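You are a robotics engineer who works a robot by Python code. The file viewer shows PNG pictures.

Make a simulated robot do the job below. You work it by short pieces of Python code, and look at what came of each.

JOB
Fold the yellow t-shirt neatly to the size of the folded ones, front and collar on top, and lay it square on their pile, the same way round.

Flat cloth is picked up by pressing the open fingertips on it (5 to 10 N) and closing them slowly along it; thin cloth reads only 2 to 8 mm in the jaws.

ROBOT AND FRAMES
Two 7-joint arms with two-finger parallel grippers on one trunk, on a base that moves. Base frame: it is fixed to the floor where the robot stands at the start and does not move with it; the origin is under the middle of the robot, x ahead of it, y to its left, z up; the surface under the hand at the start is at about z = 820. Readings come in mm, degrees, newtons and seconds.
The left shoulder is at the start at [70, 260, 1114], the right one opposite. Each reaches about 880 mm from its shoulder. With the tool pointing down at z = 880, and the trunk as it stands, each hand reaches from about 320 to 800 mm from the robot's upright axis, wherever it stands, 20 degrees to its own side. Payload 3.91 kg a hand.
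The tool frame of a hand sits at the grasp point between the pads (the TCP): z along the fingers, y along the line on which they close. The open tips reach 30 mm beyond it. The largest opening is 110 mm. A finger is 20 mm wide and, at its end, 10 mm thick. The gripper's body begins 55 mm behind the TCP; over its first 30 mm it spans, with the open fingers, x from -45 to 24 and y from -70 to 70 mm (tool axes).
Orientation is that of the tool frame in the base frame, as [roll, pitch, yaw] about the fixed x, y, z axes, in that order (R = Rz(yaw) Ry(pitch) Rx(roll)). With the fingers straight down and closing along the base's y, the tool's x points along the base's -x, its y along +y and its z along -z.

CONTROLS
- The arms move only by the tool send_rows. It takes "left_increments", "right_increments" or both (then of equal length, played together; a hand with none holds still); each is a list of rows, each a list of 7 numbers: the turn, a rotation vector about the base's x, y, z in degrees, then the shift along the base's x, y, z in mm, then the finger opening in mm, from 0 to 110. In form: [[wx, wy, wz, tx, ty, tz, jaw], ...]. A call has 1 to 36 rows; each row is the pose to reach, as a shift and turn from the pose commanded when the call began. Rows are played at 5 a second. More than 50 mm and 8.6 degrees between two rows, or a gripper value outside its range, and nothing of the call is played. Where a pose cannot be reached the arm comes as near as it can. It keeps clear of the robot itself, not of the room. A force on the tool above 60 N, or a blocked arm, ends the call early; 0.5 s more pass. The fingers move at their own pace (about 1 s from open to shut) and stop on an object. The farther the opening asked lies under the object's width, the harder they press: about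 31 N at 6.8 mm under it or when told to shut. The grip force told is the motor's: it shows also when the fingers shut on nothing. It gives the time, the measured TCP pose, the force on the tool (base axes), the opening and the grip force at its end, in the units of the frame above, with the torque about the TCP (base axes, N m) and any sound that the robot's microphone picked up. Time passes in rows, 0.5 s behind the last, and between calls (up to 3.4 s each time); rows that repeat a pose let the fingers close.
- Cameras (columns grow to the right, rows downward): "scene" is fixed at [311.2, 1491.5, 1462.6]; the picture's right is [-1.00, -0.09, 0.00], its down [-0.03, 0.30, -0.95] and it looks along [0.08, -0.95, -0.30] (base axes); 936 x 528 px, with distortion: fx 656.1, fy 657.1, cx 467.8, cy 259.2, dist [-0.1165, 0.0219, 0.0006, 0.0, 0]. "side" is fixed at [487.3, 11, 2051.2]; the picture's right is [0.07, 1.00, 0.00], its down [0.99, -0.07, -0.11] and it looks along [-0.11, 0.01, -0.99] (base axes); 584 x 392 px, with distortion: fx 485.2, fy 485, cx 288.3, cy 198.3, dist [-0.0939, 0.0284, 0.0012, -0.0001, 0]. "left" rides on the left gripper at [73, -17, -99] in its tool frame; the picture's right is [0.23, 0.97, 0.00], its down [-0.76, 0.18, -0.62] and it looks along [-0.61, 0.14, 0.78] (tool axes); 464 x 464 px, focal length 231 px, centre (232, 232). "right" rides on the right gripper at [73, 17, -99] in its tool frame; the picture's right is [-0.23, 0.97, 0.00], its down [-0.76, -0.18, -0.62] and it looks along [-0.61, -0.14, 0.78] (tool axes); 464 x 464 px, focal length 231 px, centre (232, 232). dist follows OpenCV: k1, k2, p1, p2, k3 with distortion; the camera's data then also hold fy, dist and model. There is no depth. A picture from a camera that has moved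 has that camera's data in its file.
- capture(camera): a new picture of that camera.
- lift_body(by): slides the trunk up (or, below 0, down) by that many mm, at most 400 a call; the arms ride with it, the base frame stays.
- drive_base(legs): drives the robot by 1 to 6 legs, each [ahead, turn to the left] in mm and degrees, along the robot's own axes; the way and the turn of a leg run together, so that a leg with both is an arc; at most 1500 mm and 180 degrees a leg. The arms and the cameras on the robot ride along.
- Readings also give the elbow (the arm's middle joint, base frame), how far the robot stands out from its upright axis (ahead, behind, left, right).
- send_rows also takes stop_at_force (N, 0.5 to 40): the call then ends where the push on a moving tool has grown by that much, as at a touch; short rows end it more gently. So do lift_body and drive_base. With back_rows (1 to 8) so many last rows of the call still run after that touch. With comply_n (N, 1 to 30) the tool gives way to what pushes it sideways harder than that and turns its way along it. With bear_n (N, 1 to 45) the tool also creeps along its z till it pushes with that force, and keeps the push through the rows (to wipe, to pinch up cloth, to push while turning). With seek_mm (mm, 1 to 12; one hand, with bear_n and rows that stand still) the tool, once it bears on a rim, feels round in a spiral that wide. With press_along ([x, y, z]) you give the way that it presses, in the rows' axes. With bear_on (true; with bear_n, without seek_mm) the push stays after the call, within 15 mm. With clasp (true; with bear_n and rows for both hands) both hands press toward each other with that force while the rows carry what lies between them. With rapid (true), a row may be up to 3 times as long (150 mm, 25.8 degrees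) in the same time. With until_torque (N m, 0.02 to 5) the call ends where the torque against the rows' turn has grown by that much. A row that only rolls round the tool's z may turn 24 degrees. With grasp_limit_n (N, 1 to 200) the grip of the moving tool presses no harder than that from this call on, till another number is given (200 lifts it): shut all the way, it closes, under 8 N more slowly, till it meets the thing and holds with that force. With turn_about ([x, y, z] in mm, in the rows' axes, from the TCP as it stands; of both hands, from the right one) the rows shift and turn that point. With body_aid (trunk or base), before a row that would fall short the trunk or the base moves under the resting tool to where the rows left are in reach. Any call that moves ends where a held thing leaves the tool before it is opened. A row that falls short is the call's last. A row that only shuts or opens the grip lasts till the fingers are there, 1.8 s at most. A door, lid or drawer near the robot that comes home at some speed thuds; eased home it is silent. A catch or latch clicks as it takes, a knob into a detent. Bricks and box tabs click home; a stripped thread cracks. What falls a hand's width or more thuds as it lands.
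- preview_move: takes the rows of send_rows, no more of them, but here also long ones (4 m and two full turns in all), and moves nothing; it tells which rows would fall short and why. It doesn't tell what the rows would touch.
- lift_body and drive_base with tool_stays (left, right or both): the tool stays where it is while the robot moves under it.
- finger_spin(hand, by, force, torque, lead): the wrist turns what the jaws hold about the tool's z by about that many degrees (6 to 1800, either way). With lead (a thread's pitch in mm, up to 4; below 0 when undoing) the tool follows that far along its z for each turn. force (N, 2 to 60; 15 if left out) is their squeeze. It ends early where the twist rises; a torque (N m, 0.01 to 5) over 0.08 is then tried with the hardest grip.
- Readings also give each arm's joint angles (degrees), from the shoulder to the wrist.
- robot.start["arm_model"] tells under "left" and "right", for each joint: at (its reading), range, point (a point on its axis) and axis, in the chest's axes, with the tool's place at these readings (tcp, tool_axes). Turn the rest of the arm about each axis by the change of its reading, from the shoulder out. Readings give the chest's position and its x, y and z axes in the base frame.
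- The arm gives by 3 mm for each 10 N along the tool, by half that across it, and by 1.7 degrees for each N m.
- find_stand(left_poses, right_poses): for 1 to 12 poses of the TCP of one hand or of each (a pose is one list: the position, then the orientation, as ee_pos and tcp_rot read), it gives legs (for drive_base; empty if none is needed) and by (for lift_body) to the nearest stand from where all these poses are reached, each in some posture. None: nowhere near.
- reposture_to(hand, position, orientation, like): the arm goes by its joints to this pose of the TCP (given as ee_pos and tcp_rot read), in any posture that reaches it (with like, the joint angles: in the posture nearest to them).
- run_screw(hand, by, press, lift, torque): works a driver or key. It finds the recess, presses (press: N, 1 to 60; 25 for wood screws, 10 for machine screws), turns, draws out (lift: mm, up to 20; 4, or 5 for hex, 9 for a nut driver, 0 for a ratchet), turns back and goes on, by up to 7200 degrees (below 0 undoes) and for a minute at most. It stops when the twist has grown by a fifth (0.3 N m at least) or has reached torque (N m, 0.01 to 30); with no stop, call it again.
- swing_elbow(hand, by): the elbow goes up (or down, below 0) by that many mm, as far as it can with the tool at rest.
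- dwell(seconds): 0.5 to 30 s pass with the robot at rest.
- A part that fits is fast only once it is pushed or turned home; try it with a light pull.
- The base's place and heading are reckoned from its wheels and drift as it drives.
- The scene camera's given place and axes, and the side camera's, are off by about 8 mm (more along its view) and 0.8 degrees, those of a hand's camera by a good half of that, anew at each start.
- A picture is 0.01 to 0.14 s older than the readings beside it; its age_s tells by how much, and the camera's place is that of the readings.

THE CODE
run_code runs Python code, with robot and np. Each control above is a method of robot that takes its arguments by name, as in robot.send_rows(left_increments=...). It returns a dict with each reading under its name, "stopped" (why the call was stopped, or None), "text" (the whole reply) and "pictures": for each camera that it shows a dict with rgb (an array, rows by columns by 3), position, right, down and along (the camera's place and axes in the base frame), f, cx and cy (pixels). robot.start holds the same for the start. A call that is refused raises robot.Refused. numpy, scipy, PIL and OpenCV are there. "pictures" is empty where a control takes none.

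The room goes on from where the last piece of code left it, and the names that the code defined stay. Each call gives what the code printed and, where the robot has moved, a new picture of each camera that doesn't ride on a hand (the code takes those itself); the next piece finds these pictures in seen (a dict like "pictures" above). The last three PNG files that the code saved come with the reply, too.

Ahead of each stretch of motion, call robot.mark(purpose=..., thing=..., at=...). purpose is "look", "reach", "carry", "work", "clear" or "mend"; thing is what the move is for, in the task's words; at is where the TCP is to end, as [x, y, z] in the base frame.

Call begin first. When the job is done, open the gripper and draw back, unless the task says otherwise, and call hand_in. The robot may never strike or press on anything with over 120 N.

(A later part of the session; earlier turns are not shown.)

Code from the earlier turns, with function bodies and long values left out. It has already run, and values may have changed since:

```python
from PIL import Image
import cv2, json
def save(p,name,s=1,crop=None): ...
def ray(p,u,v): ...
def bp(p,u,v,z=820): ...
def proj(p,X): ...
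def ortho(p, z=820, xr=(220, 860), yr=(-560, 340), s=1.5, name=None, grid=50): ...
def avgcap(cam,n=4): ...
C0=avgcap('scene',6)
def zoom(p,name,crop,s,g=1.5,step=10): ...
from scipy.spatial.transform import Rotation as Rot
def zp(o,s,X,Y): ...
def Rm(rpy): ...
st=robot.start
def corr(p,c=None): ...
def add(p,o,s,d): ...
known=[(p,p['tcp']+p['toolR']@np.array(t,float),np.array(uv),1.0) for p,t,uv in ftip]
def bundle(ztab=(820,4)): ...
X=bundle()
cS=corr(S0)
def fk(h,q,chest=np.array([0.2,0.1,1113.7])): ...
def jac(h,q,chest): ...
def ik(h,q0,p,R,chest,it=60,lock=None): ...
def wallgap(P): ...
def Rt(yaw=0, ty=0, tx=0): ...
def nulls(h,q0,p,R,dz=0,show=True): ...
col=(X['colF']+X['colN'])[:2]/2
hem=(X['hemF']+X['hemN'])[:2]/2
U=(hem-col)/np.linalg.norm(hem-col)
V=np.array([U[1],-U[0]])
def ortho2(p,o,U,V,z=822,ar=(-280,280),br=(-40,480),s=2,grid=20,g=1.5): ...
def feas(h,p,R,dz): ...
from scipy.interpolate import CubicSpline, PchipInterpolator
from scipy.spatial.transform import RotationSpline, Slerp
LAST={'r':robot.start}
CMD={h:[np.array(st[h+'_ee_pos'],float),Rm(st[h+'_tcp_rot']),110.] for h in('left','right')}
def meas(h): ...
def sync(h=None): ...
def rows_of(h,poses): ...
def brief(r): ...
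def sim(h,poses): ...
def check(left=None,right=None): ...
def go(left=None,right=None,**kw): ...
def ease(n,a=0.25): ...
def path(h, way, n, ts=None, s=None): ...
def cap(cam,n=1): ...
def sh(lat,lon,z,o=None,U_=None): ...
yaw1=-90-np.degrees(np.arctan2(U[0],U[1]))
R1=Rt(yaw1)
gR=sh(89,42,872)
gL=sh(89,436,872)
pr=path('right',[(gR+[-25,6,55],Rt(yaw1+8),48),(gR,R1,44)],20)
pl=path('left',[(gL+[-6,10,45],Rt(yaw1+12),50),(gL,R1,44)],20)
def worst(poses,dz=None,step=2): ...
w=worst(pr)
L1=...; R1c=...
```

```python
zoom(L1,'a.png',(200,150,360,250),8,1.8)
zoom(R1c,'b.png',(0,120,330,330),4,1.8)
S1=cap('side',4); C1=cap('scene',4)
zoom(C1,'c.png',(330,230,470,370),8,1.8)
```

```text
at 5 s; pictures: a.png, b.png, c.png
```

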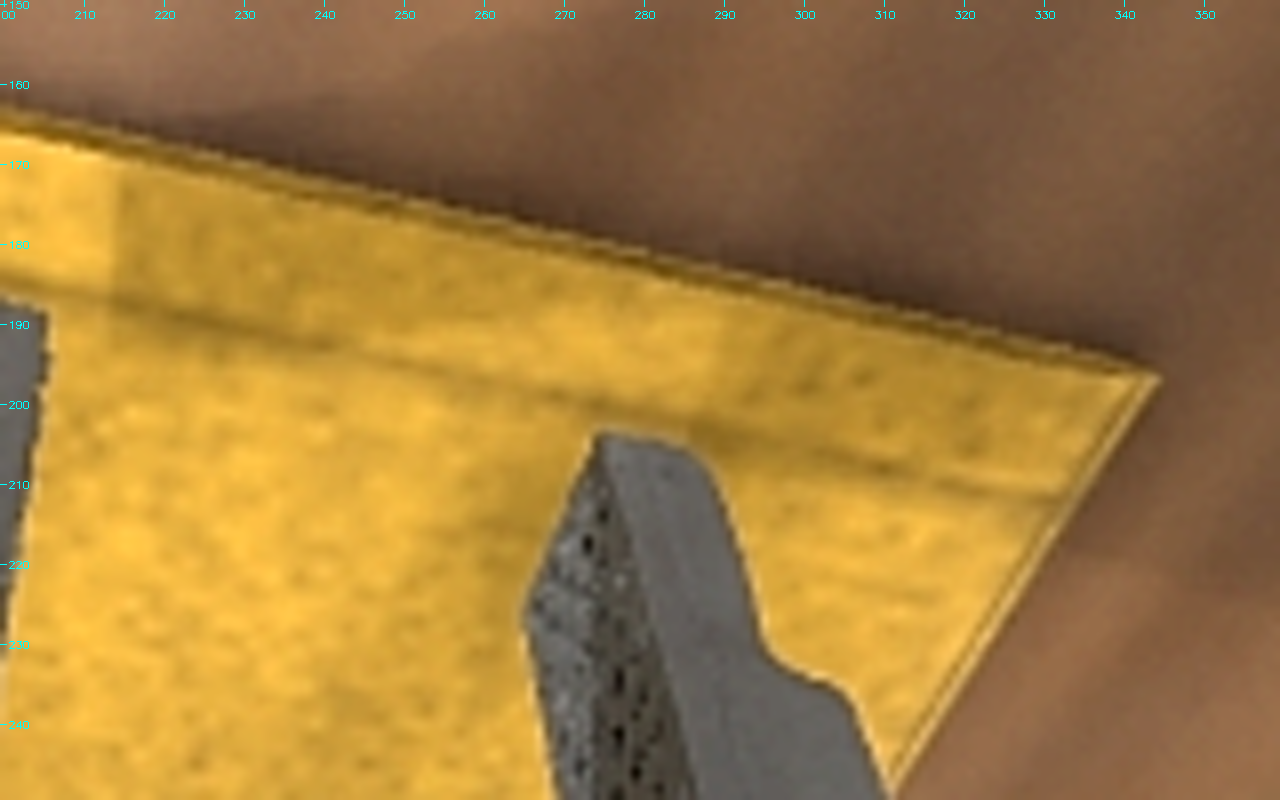

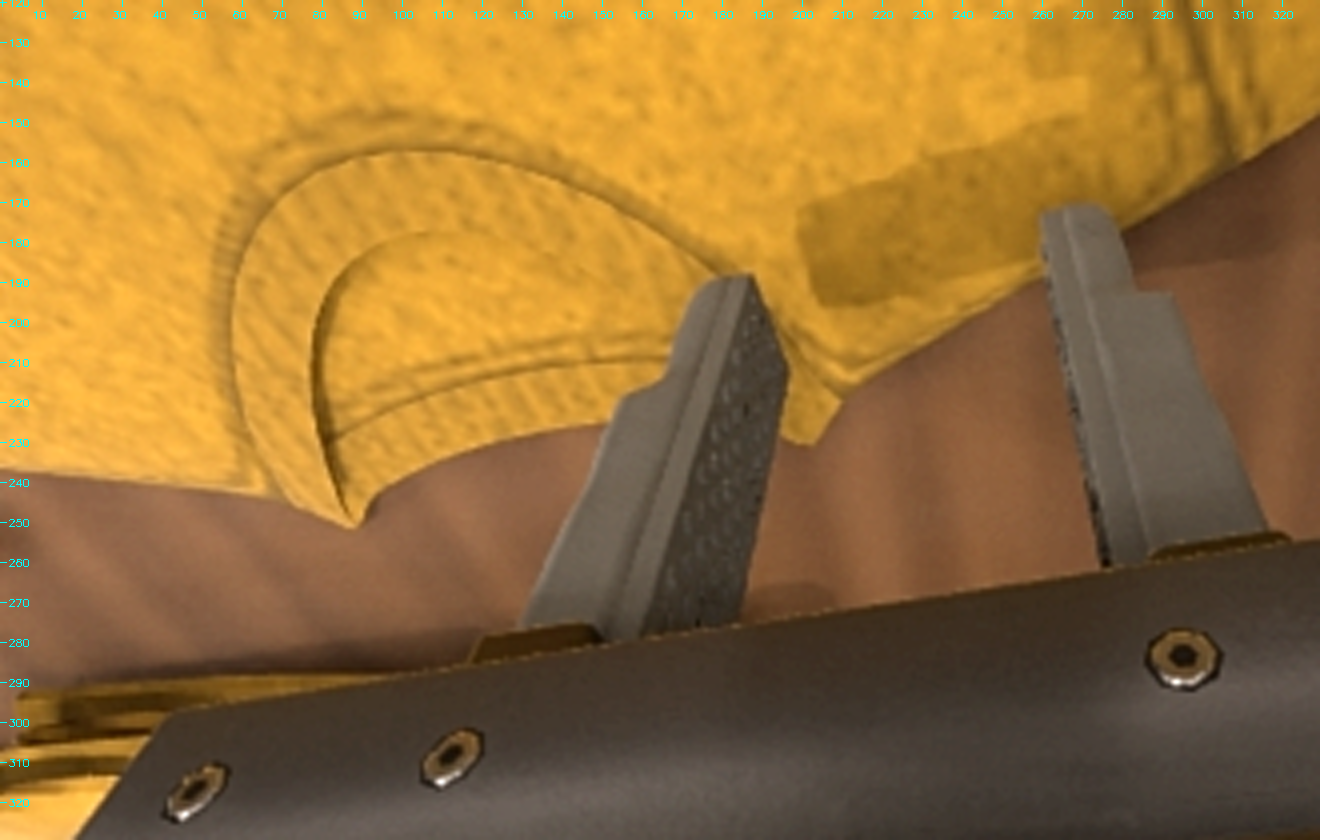

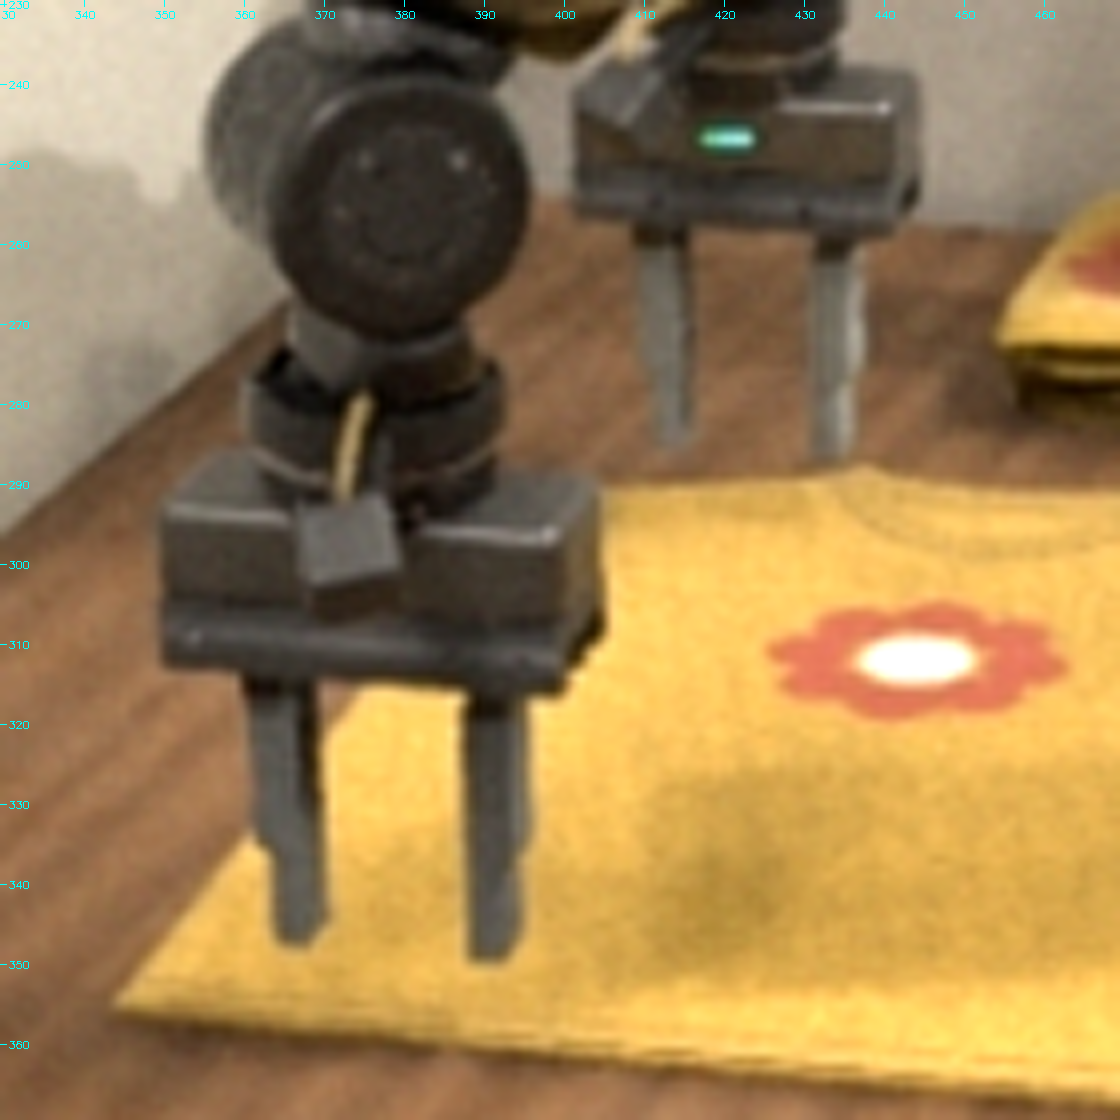

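```python
add(L1,(200,150),8,dict(hemF=(1162,375)))
add(R1c,(0,120),4,dict(colN=(357,528),colF=(815,444)))
def tipk(p,t,uv,s=1.0,hand=None):
    tcp,R=(p['tcp'],p['toolR']) if hand is None else hand
    known.append((p,tcp+R@np.array(t,float),np.array(uv),s))
tipk(L1,[10,22,30],zp((200,150),8,597,431)); tipk(L1,[-10,22,30],zp((200,150),8,522,610)); tipk(L1,[10,-22,30],zp((200,150),8,48,312))
tipk(R1c,[10,-22,30],zp((0,120),4,752,274)); tipk(R1c,[-10,-22,30],zp((0,120),4,790,372)); tipk(R1c,[10,22,30],zp((0,120),4,1041,213))
for h,t,XY in (('left',[10,26,30],(298,948)),('left',[10,-26,30],(490,964)),('right',[10,26,30],(673,450)),('right',[10,-26,30],(830,460))):
    tipk(C1,t,zp((330,230),8,*XY),0.7,meas(h))
X=bundle()
for n in X: print(n,np.round(X[n],1))
col=(X['colF']+X['colN'])[:2]/2; hem=(X['hemF']+X['hemN'])[:2]/2
U=(hem-col)/np.linalg.norm(hem-col); V=np.array([U[1],-U[0]]); print(col,U,np.linalg.norm(hem-col))
print(sh(89,42,856),sh(89,436,856))
```

```text
cost 27.404256734144887 zt 818.01051600646
side [ 2.51 -0.12  1.    0.29  0.29  0.04]
scene [ 1.02  0.05  2.42 -0.8  -0.07 -0.22]
left [-3.32 -6.91 -4.33 -0.46 -0.03 -0.23]
right [ 3.06  0.54  0.6  -0.81  0.25 -0.46]
colF [ 539.7 -207.8  820.3]
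colN [ 431.8 -198.3  820.5]
fl [501.3 -32.9 821.3]
hemF [690.1 231.1 820.8]
hemN [361.1 261.3 820.7]
pFL [ 499.4 -244.1  854.4]
pcolL [ 281.2 -258.1  849.7]
pcolR [ 267.7 -345.6  863.6]
pfl [ 436.1 -328.5  853.1]
pitF [668.7 -28.4 820.8]
pitN [3.367e+02 6.000e-01 8.214e+02]
slF [707.4 -17.7 821.5]
slN [302.3  18.4 821.3]
tFR [ 766.5 -518.5  818. ]
tNR [ 186.  -436.4  817.6]
tipF [ 754.6 -113.6  821.2]
tipN [238.2 -66.5 821.4]
[ 485.77609255 -203.06864482] [0.08829538 0.99609434] 451.05963663486693
[ 578.13689424 -169.09097109  856.        ] [612.92527207 223.37019739 856.        ]
at 5 s; pictures: none, as the robot has not moved
```

```python
yaw1=-90-np.degrees(np.arctan2(U[0],U[1])); R1=Rt(yaw1)
gR=sh(89,42,854); gL=sh(89,437,854)
robot.mark(purpose='reach',thing='yellow t-shirt, pinch at shoulder and hem',at=[float(v) for v in gR-[0,0,4]])
r=go(path('left',[(gL,R1,44)],4),path('right',[(gR,R1,44)],4))
def pinch_rows(h,hold=4,step=4):
    p,R,j=CMD[h]; js=[j]*hold+list(np.arange(j-step,11.9,-step))+[0,0,0]
    return [(p,R,float(x)) for x in js]
r=go(pinch_rows('left'),pinch_rows('right'),bear_n=8)
print(r['text'])
def hands(name='a.png',s=1.7,g=1.4):
    a=cap('left'); b=cap('right')
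    im=np.hstack([cv2.resize(p['rgb'],None,fx=s,fy=s,interpolation=cv2.INTER_CUBIC) for p in(a,b)])
    Image.fromarray(np.clip(im*g,0,255).astype(np.uint8)).save(name); return a,b
L2,R2=hands()
zoom(cap('scene',3),'c.png',(330,230,570,390),5,1.6)
```

```text
t 5.7 stopped: None
  left [613.3, 224.5, 853.7] [-180.0, -0.1, 84.7] F [-0.4, 0.1, 0.2] open 43.9 g 0.1 q [ 107.   18. -126.   78.  -63.   21.   55.] elb [427.0, 355.0, 1202.0]
  right [577.9, -168.9, 854.0] [-179.8, 0.1, 85.0] F [0.1, 0.1, 0.2] open 43.9 g 0.0 q [ 106.   16. -119.   86.  -66.   17. -106.] elb [431.0, -340.0, 1199.0]
  gap 138 chest [0.2, -0.0, 1114.0] out [670.0, 280.0, 440.0, 420.0]
   left joints allow a turn about the tool's z of : [230.0, -120.0]
   right joints allow a turn about the tool's z of : [280.0, -80.0]
t 15.3 stopped: None
  left [612.6, 223.8, 852.2] [179.8, -0.2, 84.8] F [-0.1, 0.4, 8.0] open 4.2 g 9.9 q [ 106.   18. -126.   78.  -63.   21.   55.] elb [427.0, 355.0, 1200.0]
  right [577.3, -168.6, 852.2] [179.7, 0.0, 85.1] F [-0.1, -0.5, 7.9] open 3.9 g 31.0 q [ 105.   16. -119.   87.  -66.   16. -105.] elb [431.0, -341.0, 1197.0]
  gap 137 chest [-1.3, -0.1, 1114.0] out [670.0, 280.0, 440.0, 420.0]
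   left_mean force : [-0.51, 0.29, 7.65]
   right_mean force : [-0.36, -0.08, 7.71]
   left joints allow a turn about the tool's z of : [230.0, -120.0]
   right joints allow a turn about the tool's z of : [280.0, -80.0]
time: 15.3
left_ee_pos: [612.6, 223.8, 852.2]
left_tcp_rot: [179.8, -0.2, 84.8]
left_contact_force: [-0.1, 0.4, 8.0]
left_mean force: [-0.51, 0.29, 7.65]
left_moment: [0.06, -0.1, 0.0]
left_opening: 4.2
left_grasp_force: 9.9
left_joint angles: [106.3, 18.3, -125.5, 78.1, -63.4, 21.0, 54.7]
left_elbow: [427.0, 355.0, 1200.0]
right_ee_pos: [577.3, -168.6, 852.2]
right_tcp_rot: [179.7, 0.0, 85.1]
right_contact_force: [-0.1, -0.5, 7.9]
right_mean force: [-0.36, -0.08, 7.71]
right_moment: [-0.12, 0.06, -0.04]
right_opening: 3.9
right_grasp_force: 31.0
right_joint angles: [105.3, 16.4, -119.0, 86.6, -66.2, 15.8, -105.3]
right_elbow: [431.0, -341.0, 1197.0]
left joints allow a turn about the tool's z of: [230.0, -120.0]
right joints allow a turn about the tool's z of: [280.0, -80.0]
trunk travel left (down, up): [-624.0, 316.0]
robot x, y, heading: [-0.3, -1.2, -0.3]
stands out: [670.0, 280.0, 440.0, 420.0]
chest position: [-1.3, -0.1, 1114.0]
chest axes: [[1.0, 0.0, 0.0013], [0.0, 1.0, 0.0001], [-0.0013, -0.0001, 1.0]]
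at 15 s; pictures: scene, side, a.png, c.png
```

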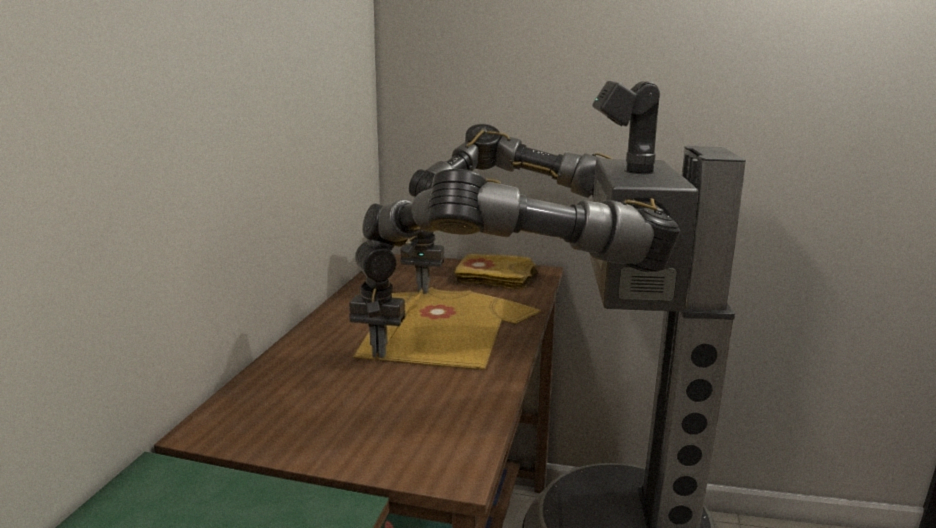

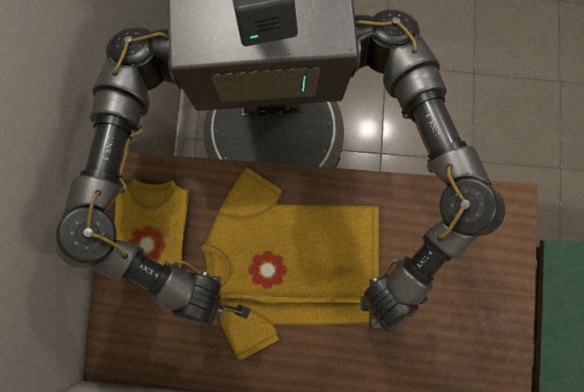

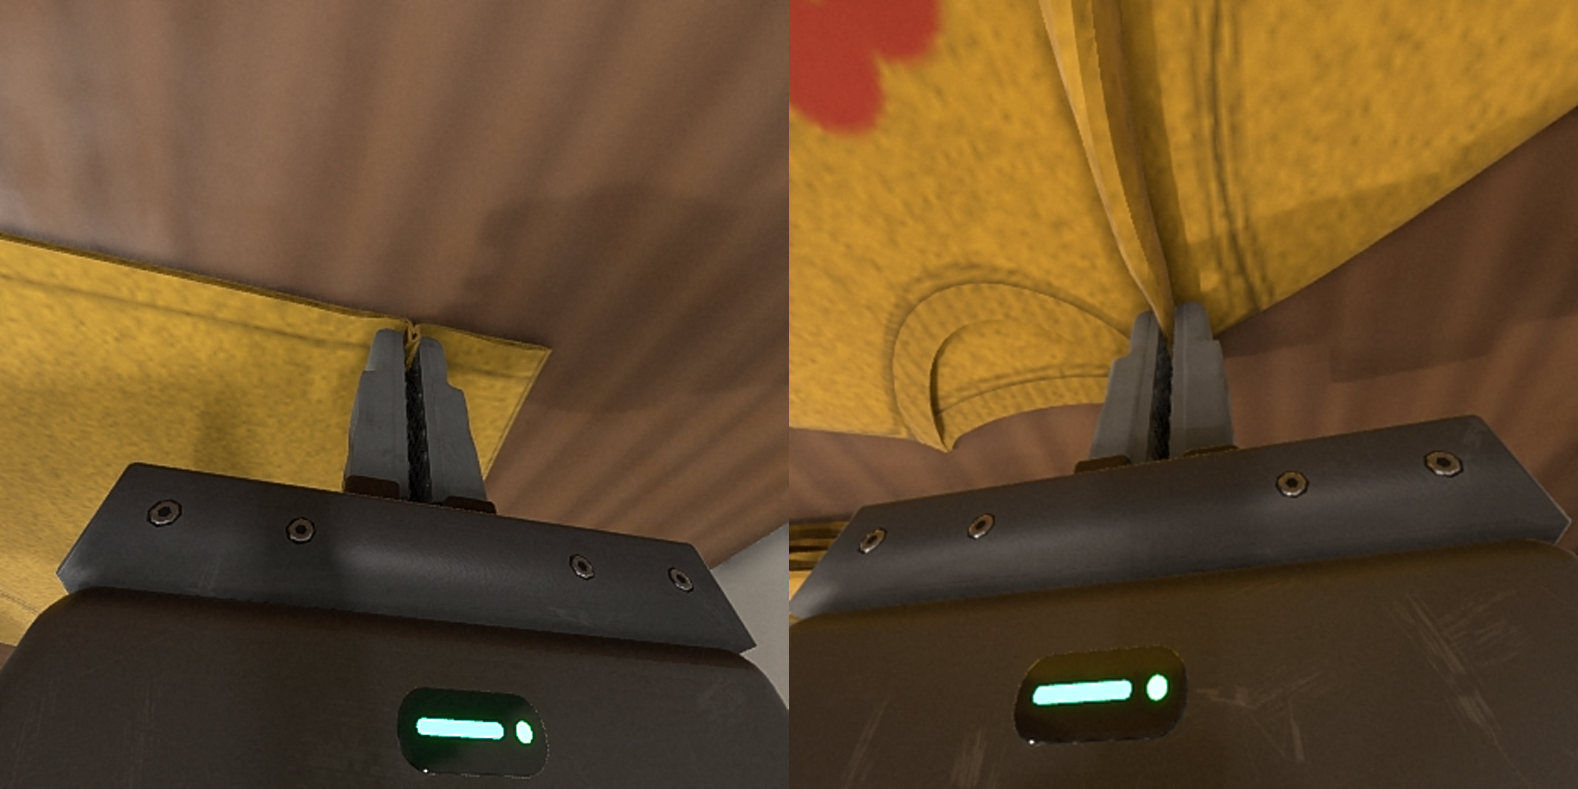

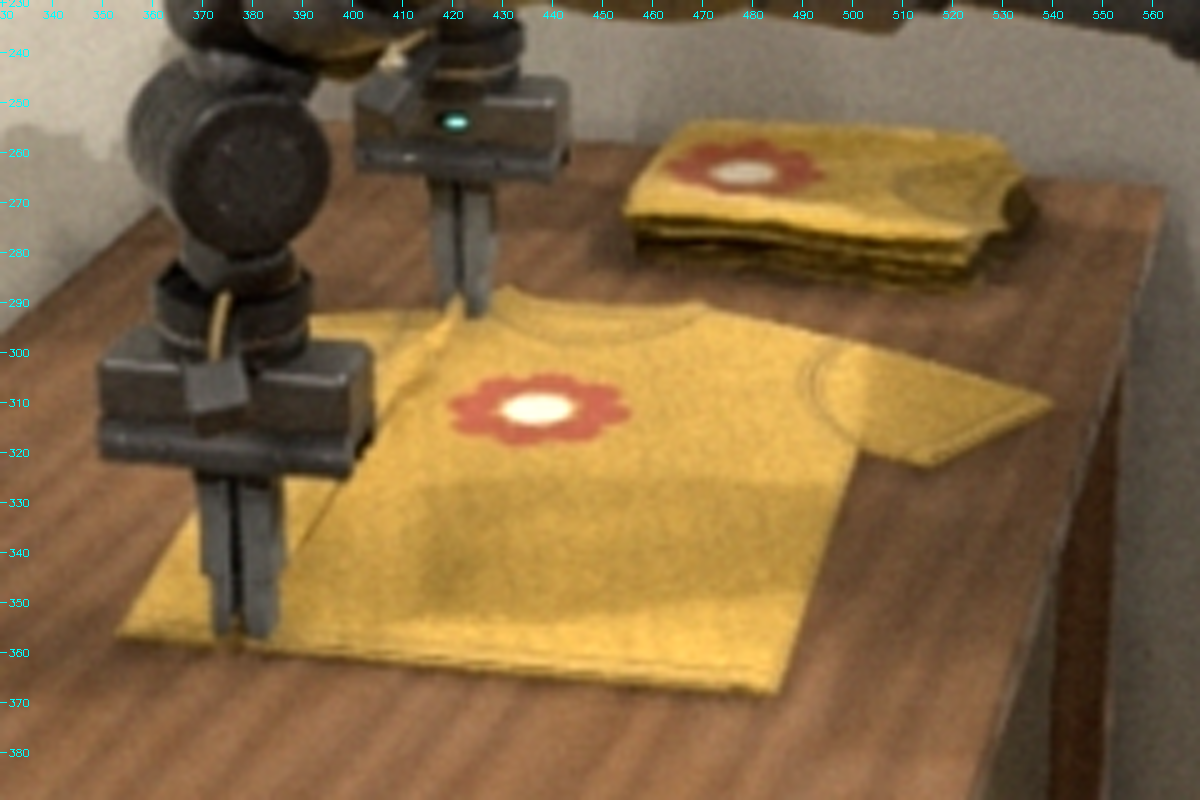

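```python
L2=cap('left',3); zoom(L2,'a.png',(200,165,290,235),14,1.8)
```

```text
at 15 s; pictures: a.png
```

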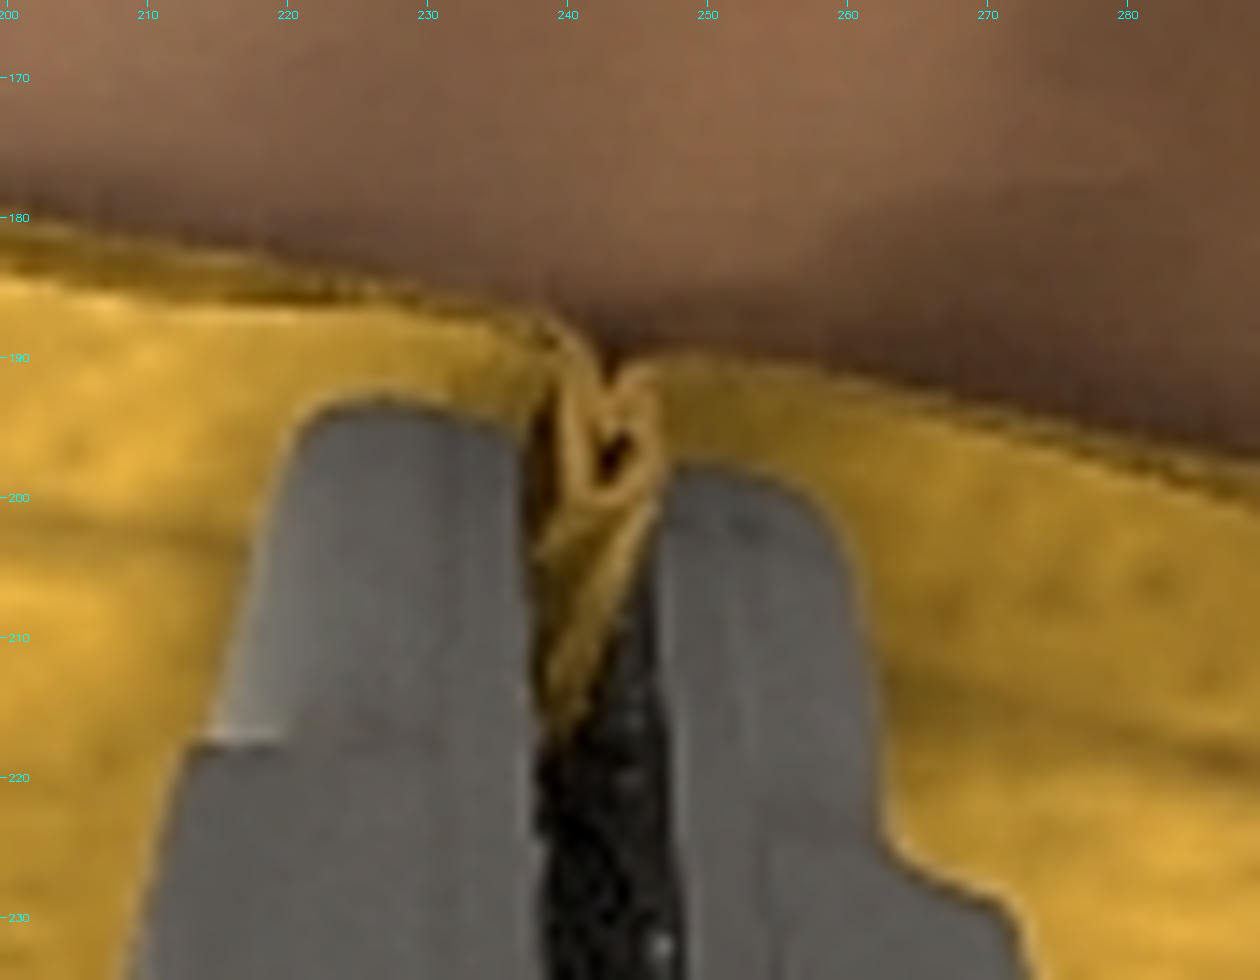

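```python
robot.mark(purpose='work',thing='yellow t-shirt: lift by the fold line so the side falls behind',at=[577.,-169.,982.])
r=robot.lift_body(by=130); LAST['r']=r; brief(r); sync()
L3,R3=hands()
zoom(cap('scene',3),'c.png',(310,160,570,390),5,1.6)
```

```text
t 17.5 stopped: None
  left [613.5, 224.4, 976.7] [-179.9, -0.1, 84.8] F [-0.8, -0.4, -0.1] open 3.9 g 9.6 q [ 106.   18. -125.   78.  -63.   21.   55.] elb [428.0, 356.0, 1327.0]
  right [578.5, -168.8, 977.1] [179.9, 0.0, 85.1] F [0.0, 0.6, -0.2] open 3.9 g 31.5 q [ 105.   16. -119.   86.  -66.   16. -105.] elb [432.0, -341.0, 1325.0]
  gap 138 chest [0.9, 0.0, 1244.3] out [670.0, 280.0, 440.0, 420.0]
at 18 s; pictures: scene, side, a.png, c.png
```

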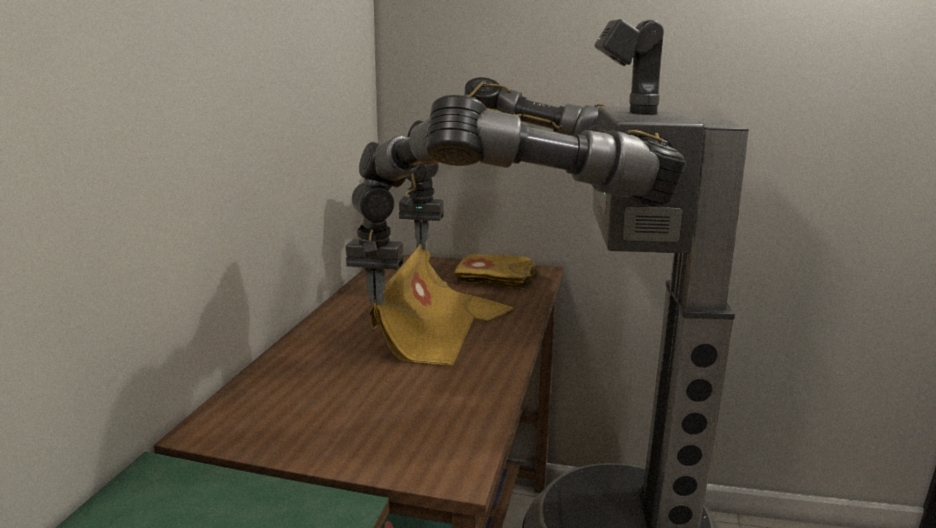

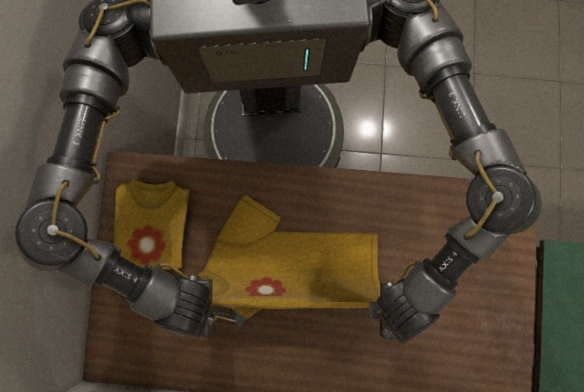

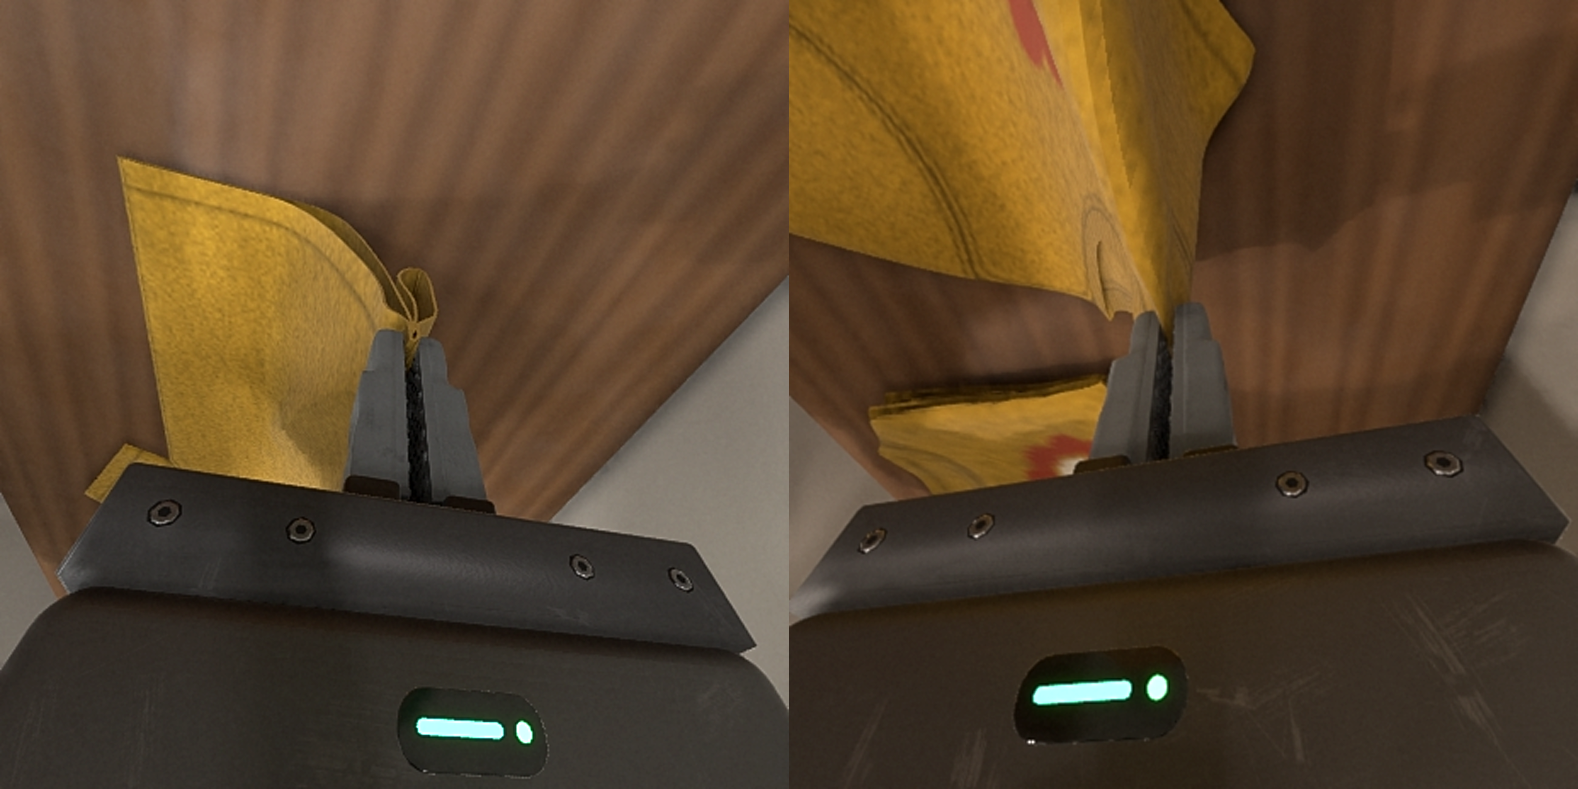

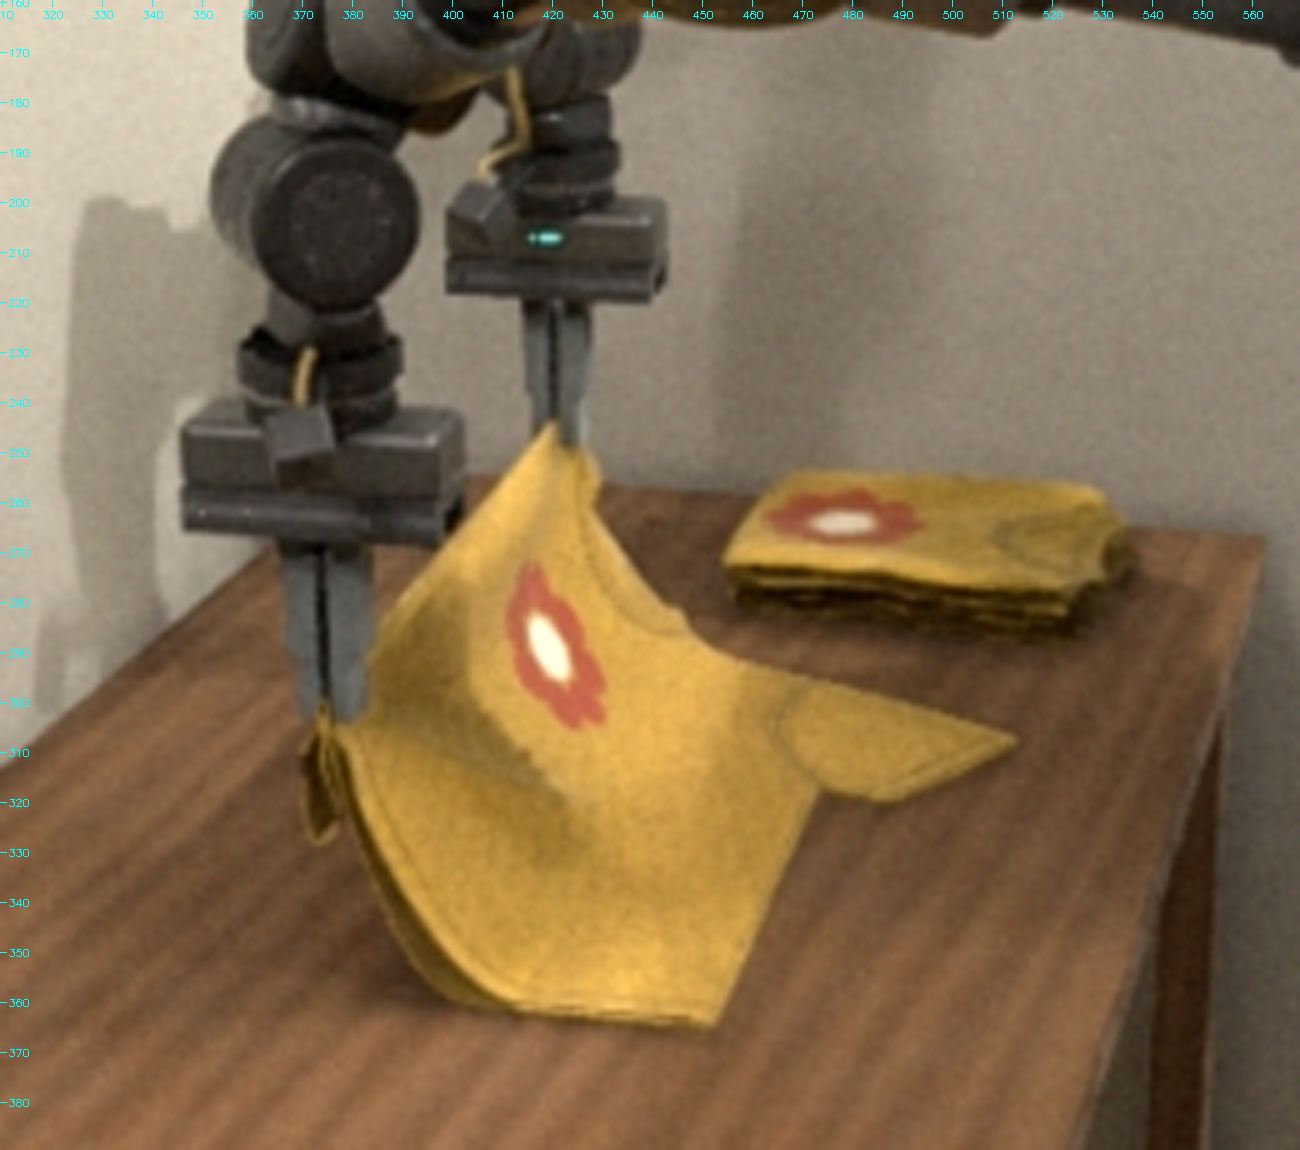

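```python
def tcp_of(tip,R): return np.asarray(tip,float)-30*R[:,2]
def tip_of(h): return CMD[h][0]+30*CMD[h][1][:,2]
def Rs(ang,ty=0,yaw=-90,tx=0):
    # hand in a shirt frame that is turned by -ang about z (ang: hem toward +x)
    return Rot.from_euler('z',-ang,degrees=True).as_matrix()@Rt(yaw,ty,tx)
SEP=np.linalg.norm(CMD['left'][0]-CMD['right'][0])+2.5; print(SEP)
def pair(x,y,z,ang,ty,j=0):
    R=Rs(ang,ty); t=np.array([x,y,z],float); u=np.array([np.sin(np.radians(ang)),np.cos(np.radians(ang)),0])
    return (tcp_of(t+SEP*u,R),R,j),(tcp_of(t,R),R,j)
W=[pair(610,-163,1060,4.5,8),pair(672,-155,1160,4,20),pair(715,-150,1183,3.5,25)]
pl=path('left',[w[0] for w in W],18); pr=path('right',[w[1] for w in W],18)
check(pl,pr); w=worst(pr); print(w)
if min(b for a,b in w if b)>=85:
    robot.mark(purpose='work',thing='yellow t-shirt: lift clear to turn it face down',at=[float(v) for v in pr[-1][0]])
    r=go(pl,pr)
    hands(); zoom(cap('scene',3),'c.png',(290,100,570,390),4,1.6)
```

```text
397.25486064138596
left rows 18 max step 19.4 deg 2.0 ik err 0.1 end q [ 123.   17. -125.   62.  -63.   23.   45.] min gap elbow 810
right rows 18 max step 19.7 deg 2.0 ik err 0.1 end q [ 124.    7. -120.   65.  -68.   19. -118.] min gap elbow 135
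every row is in reach
[(138, 124), (136, 123), (135, 125), (138, 129), (142, 134), (148, 142), (159, 153), (174, 168), (187, 182)]
t 21.8 stopped: None
  left [726.7, 247.2, 1210.6] [154.9, -0.1, 86.7] F [-0.4, -0.8, -0.6] open 3.9 g 9.8 q [ 123.   17. -123.   61.  -64.   22.   44.] elb [390.0, 345.0, 1431.0]
  right [702.5, -149.8, 1210.9] [155.0, 0.0, 86.3] F [-0.1, 0.6, -0.3] open 3.6 g 31.0 q [ 123.    8. -119.   65.  -69.   18. -118.] elb [395.0, -283.0, 1440.0]
  gap 190 chest [0.4, -0.1, 1244.5] out [760.0, 280.0, 430.0, 370.0]
   left joints allow a turn about the tool's z of : [230.0, -140.0]
   right joints allow a turn about the tool's z of : [300.0, -70.0]
at 24 s; pictures: scene, side, a.png, c.png
```

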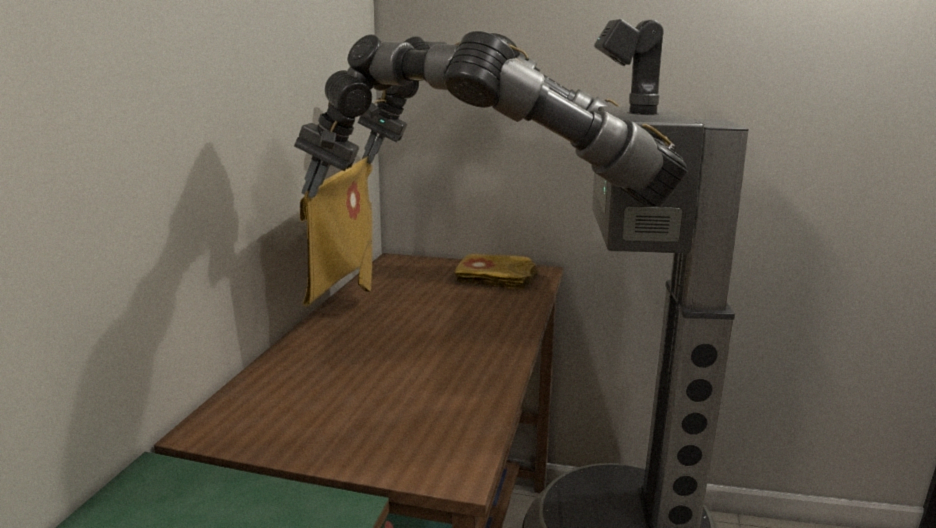

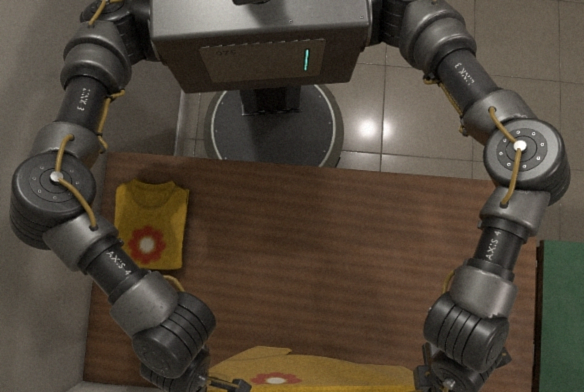

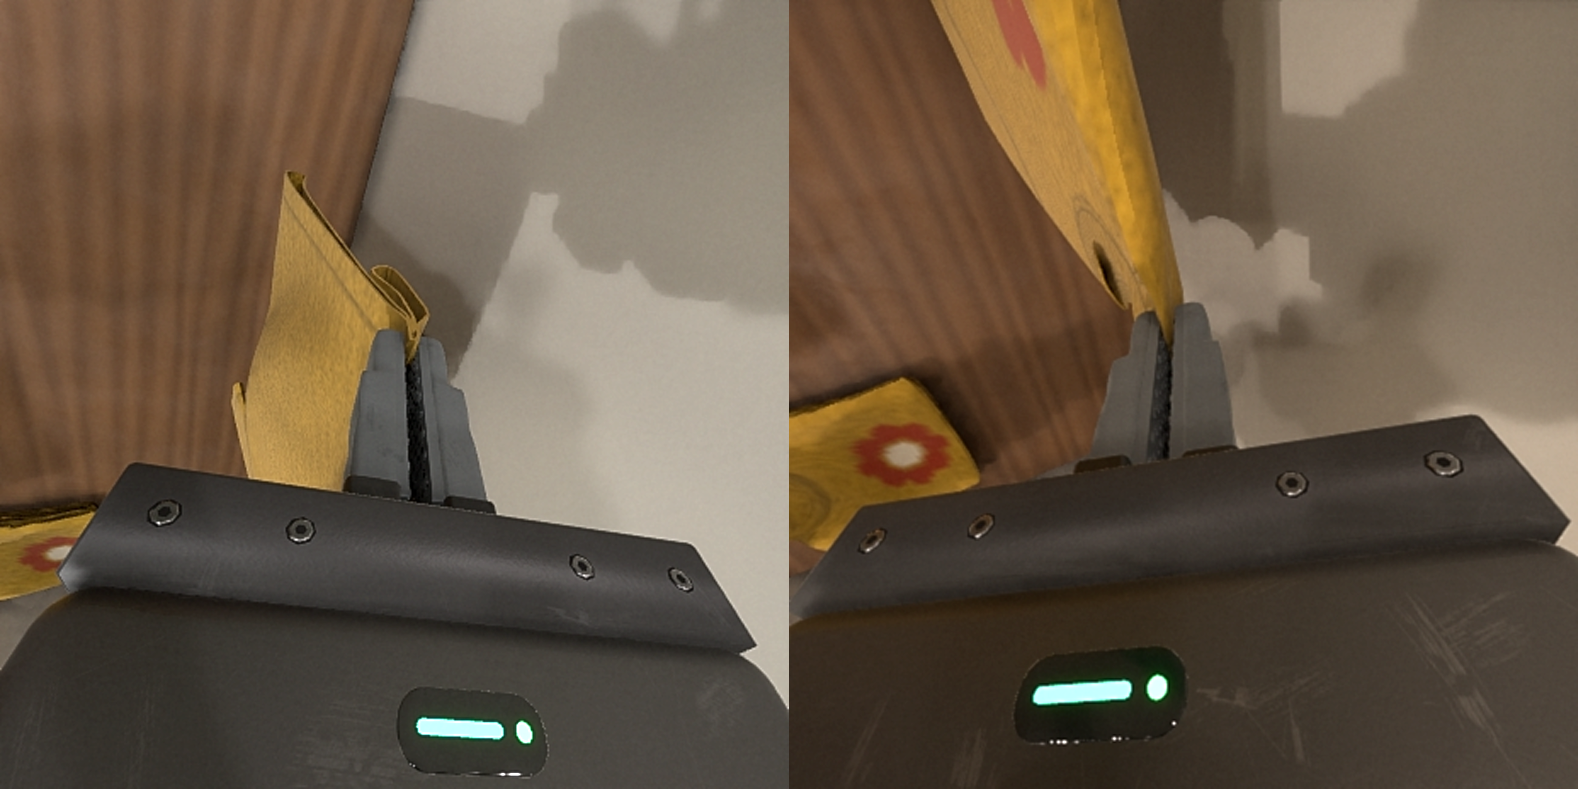

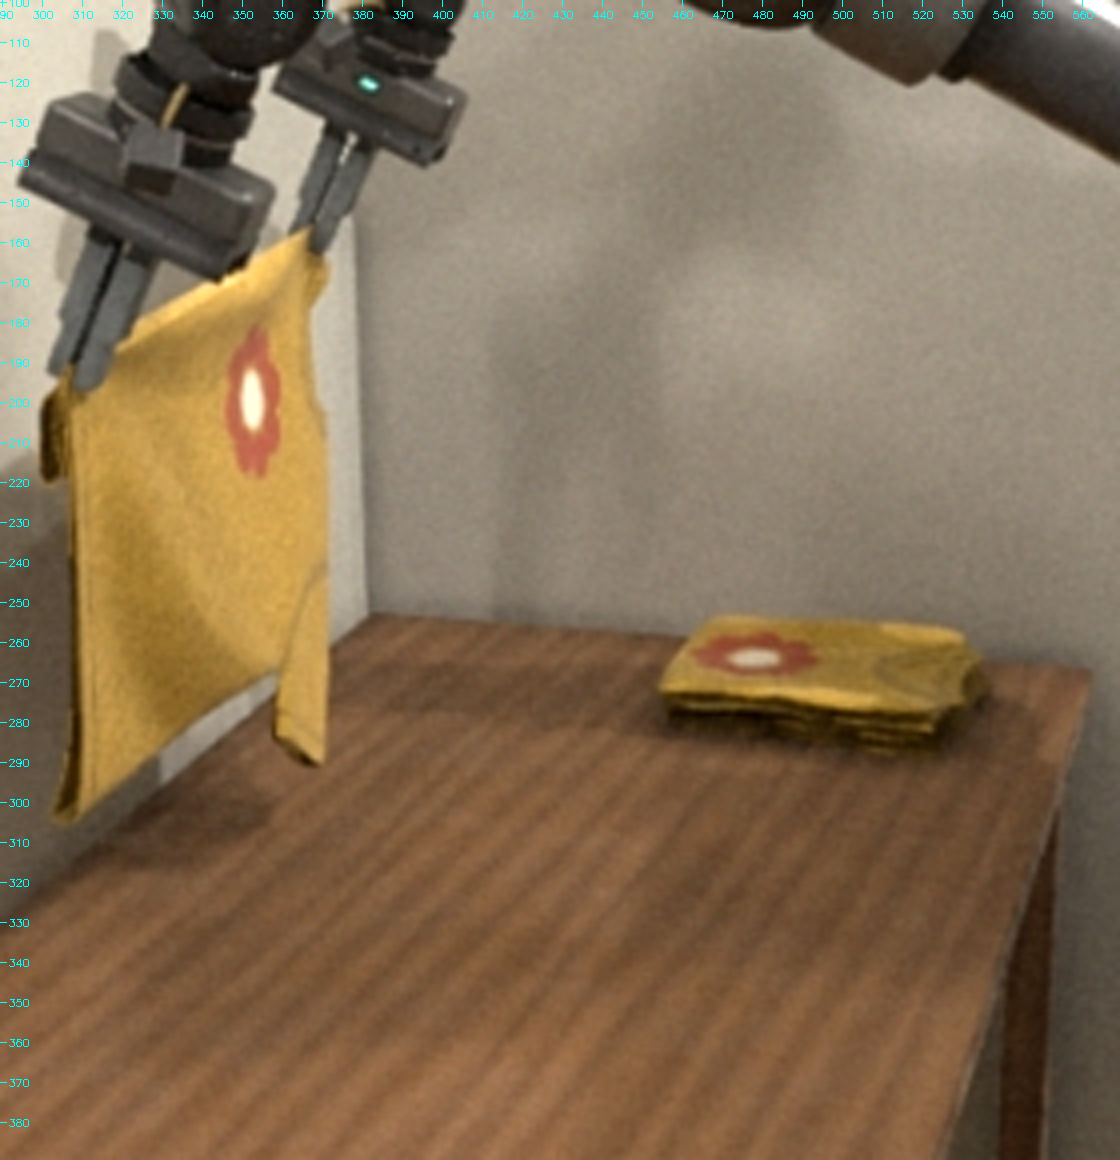

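```python
def bpy(p,u,v,y):
    r=ray(p,u,v); return p['position']+r*(y-p['position'][1])/r[1]
cC=corr(C0); print('sleeve tip',bpy(cC,370,291,-79),'hem corner',bpy(cC,306,305,258))
W=[pair(660,-150,1148,3.5,25),pair(560,-150,1050,3.5,24),pair(455,-150,935,3.3,22),pair(395,-150,862,3,20),pair(366,-150,831,3,20)]
pl=path('left',[w[0] for w in W],30); pr=path('right',[w[1] for w in W],30)
check(pl,pr); w=worst(pr); print(w)
s=sim('right',pr); print([np.round(x[2][4]) for x in s[-3:]])
```

```text
sleeve tip [701.84483467 -79.         853.27815289] hem corner [756.39233159 258.         947.44205334]
left rows 30 max step 20.4 deg 0.4 ik err 0.1 end q [  91.   31. -132.  137.  -61.  -49.   97.] min gap elbow 815
right rows 30 max step 20.3 deg 0.4 ik err 0.1 end q [  90.    1. -132.  136.  -75.  -43.  -40.] min gap elbow 117
every row is in reach
[(186, 181), (172, 165), (153, 146), (135, 127), (124, 114), (118, 107), (117, 105), (121, 107), (130, 114), (143, 125), (161, 140), (180, 161), (200, 178), (219, 202), (232, 214)]
[array([ 314., -109., 1112.]), array([ 309., -107., 1106.]), array([ 306., -106., 1103.])]
at 24 s; pictures: scene, side
```

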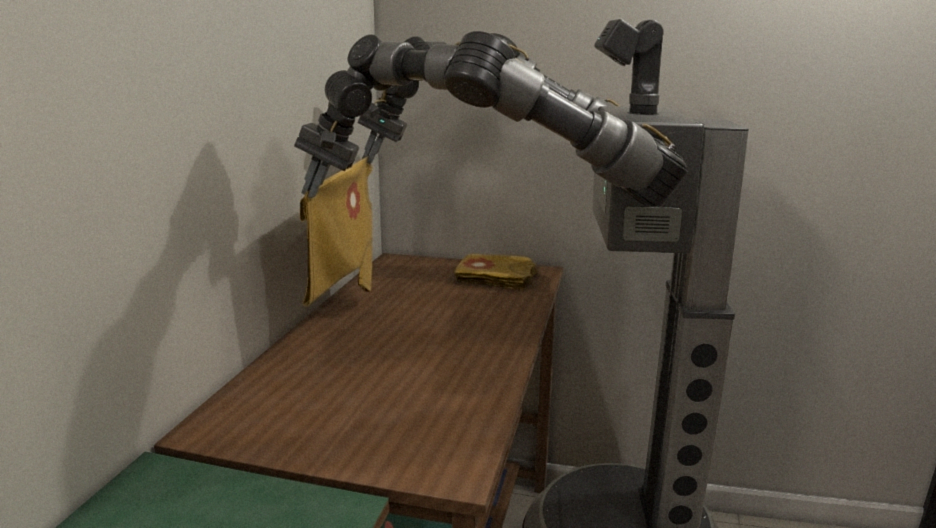

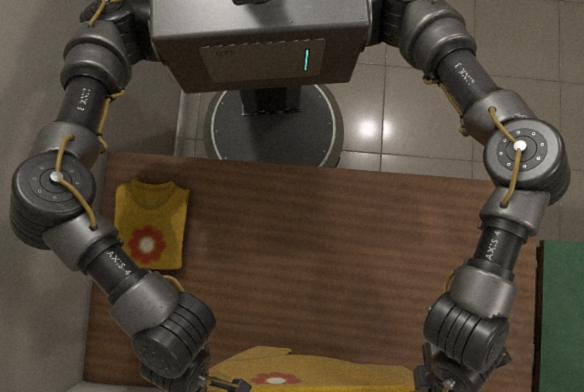

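```python
W=[pair(745,-150,1163,3.5,28),pair(690,-150,1127,3.5,26),pair(570,-150,1030,3.5,24),pair(455,-150,925,3.3,22),pair(388,-150,860,3,20),pair(356,-150,831,3,20)]
ts=np.array([0,.11,.24,.50,.76,.91,1.])
pl=path('left',[w[0] for w in W],35,ts=ts,s=ease(35,.12)); pr=path('right',[w[1] for w in W],35,ts=ts,s=ease(35,.12))
check(pl,pr); w=worst(pr); print(w)
ok=robot.preview_move(left_increments=rows_of('left',pl),right_increments=rows_of('right',pr))['text'].startswith('every')
if ok and min(b for a,b in w if b)>=85:
    robot.mark(purpose='work',thing='yellow t-shirt: lay it face down with the first side folded in',at=[float(v) for v in pr[-1][0]])
    r=go(pl,pr)
    hands(); zoom(cap('scene',3),'c.png',(330,220,570,390),5,1.6)
```

```text
left rows 35 max step 20.5 deg 0.9 ik err 0.1 end q [  90.   29. -134.  139.  -62.  -51.  100.] min gap elbow 800
right rows 35 max step 20.1 deg 0.9 ik err 0.1 end q [  90.   -2. -134.  138.  -76.  -44.  -35.] min gap elbow 121
every row is in reach
[(193, 189), (202, 198), (201, 195), (184, 176), (160, 150), (144, 133), (132, 119), (124, 111), (121, 107), (122, 106), (127, 109), (137, 119), (152, 131), (171, 147), (194, 172), (217, 194), (241, 224), (252, 234)]
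t 31.0 stopped: None
  left [365.9, 247.0, 860.0] [159.7, 0.4, 87.2] F [-0.4, -0.7, 0.7] open 3.9 g 9.4 q [  88.   31. -129.  139.  -67.  -51.  102.] elb [406.0, 435.0, 1212.0]
  right [345.6, -149.6, 860.6] [160.0, 0.2, 86.8] F [0.2, 0.5, -0.1] open 3.6 g 30.9 q [  92.   -4. -137.  138.  -72.  -44.  -35.] elb [447.0, -213.0, 1239.0]
  gap 266 chest [0.1, 0.2, 1244.6] out [520.0, 280.0, 510.0, 320.0]
   left joints allow a turn about the tool's z of : [270.0, -70.0]
   right joints allow a turn about the tool's z of : [210.0, -130.0]
at 31 s; pictures: scene, side, a.png, c.png
```

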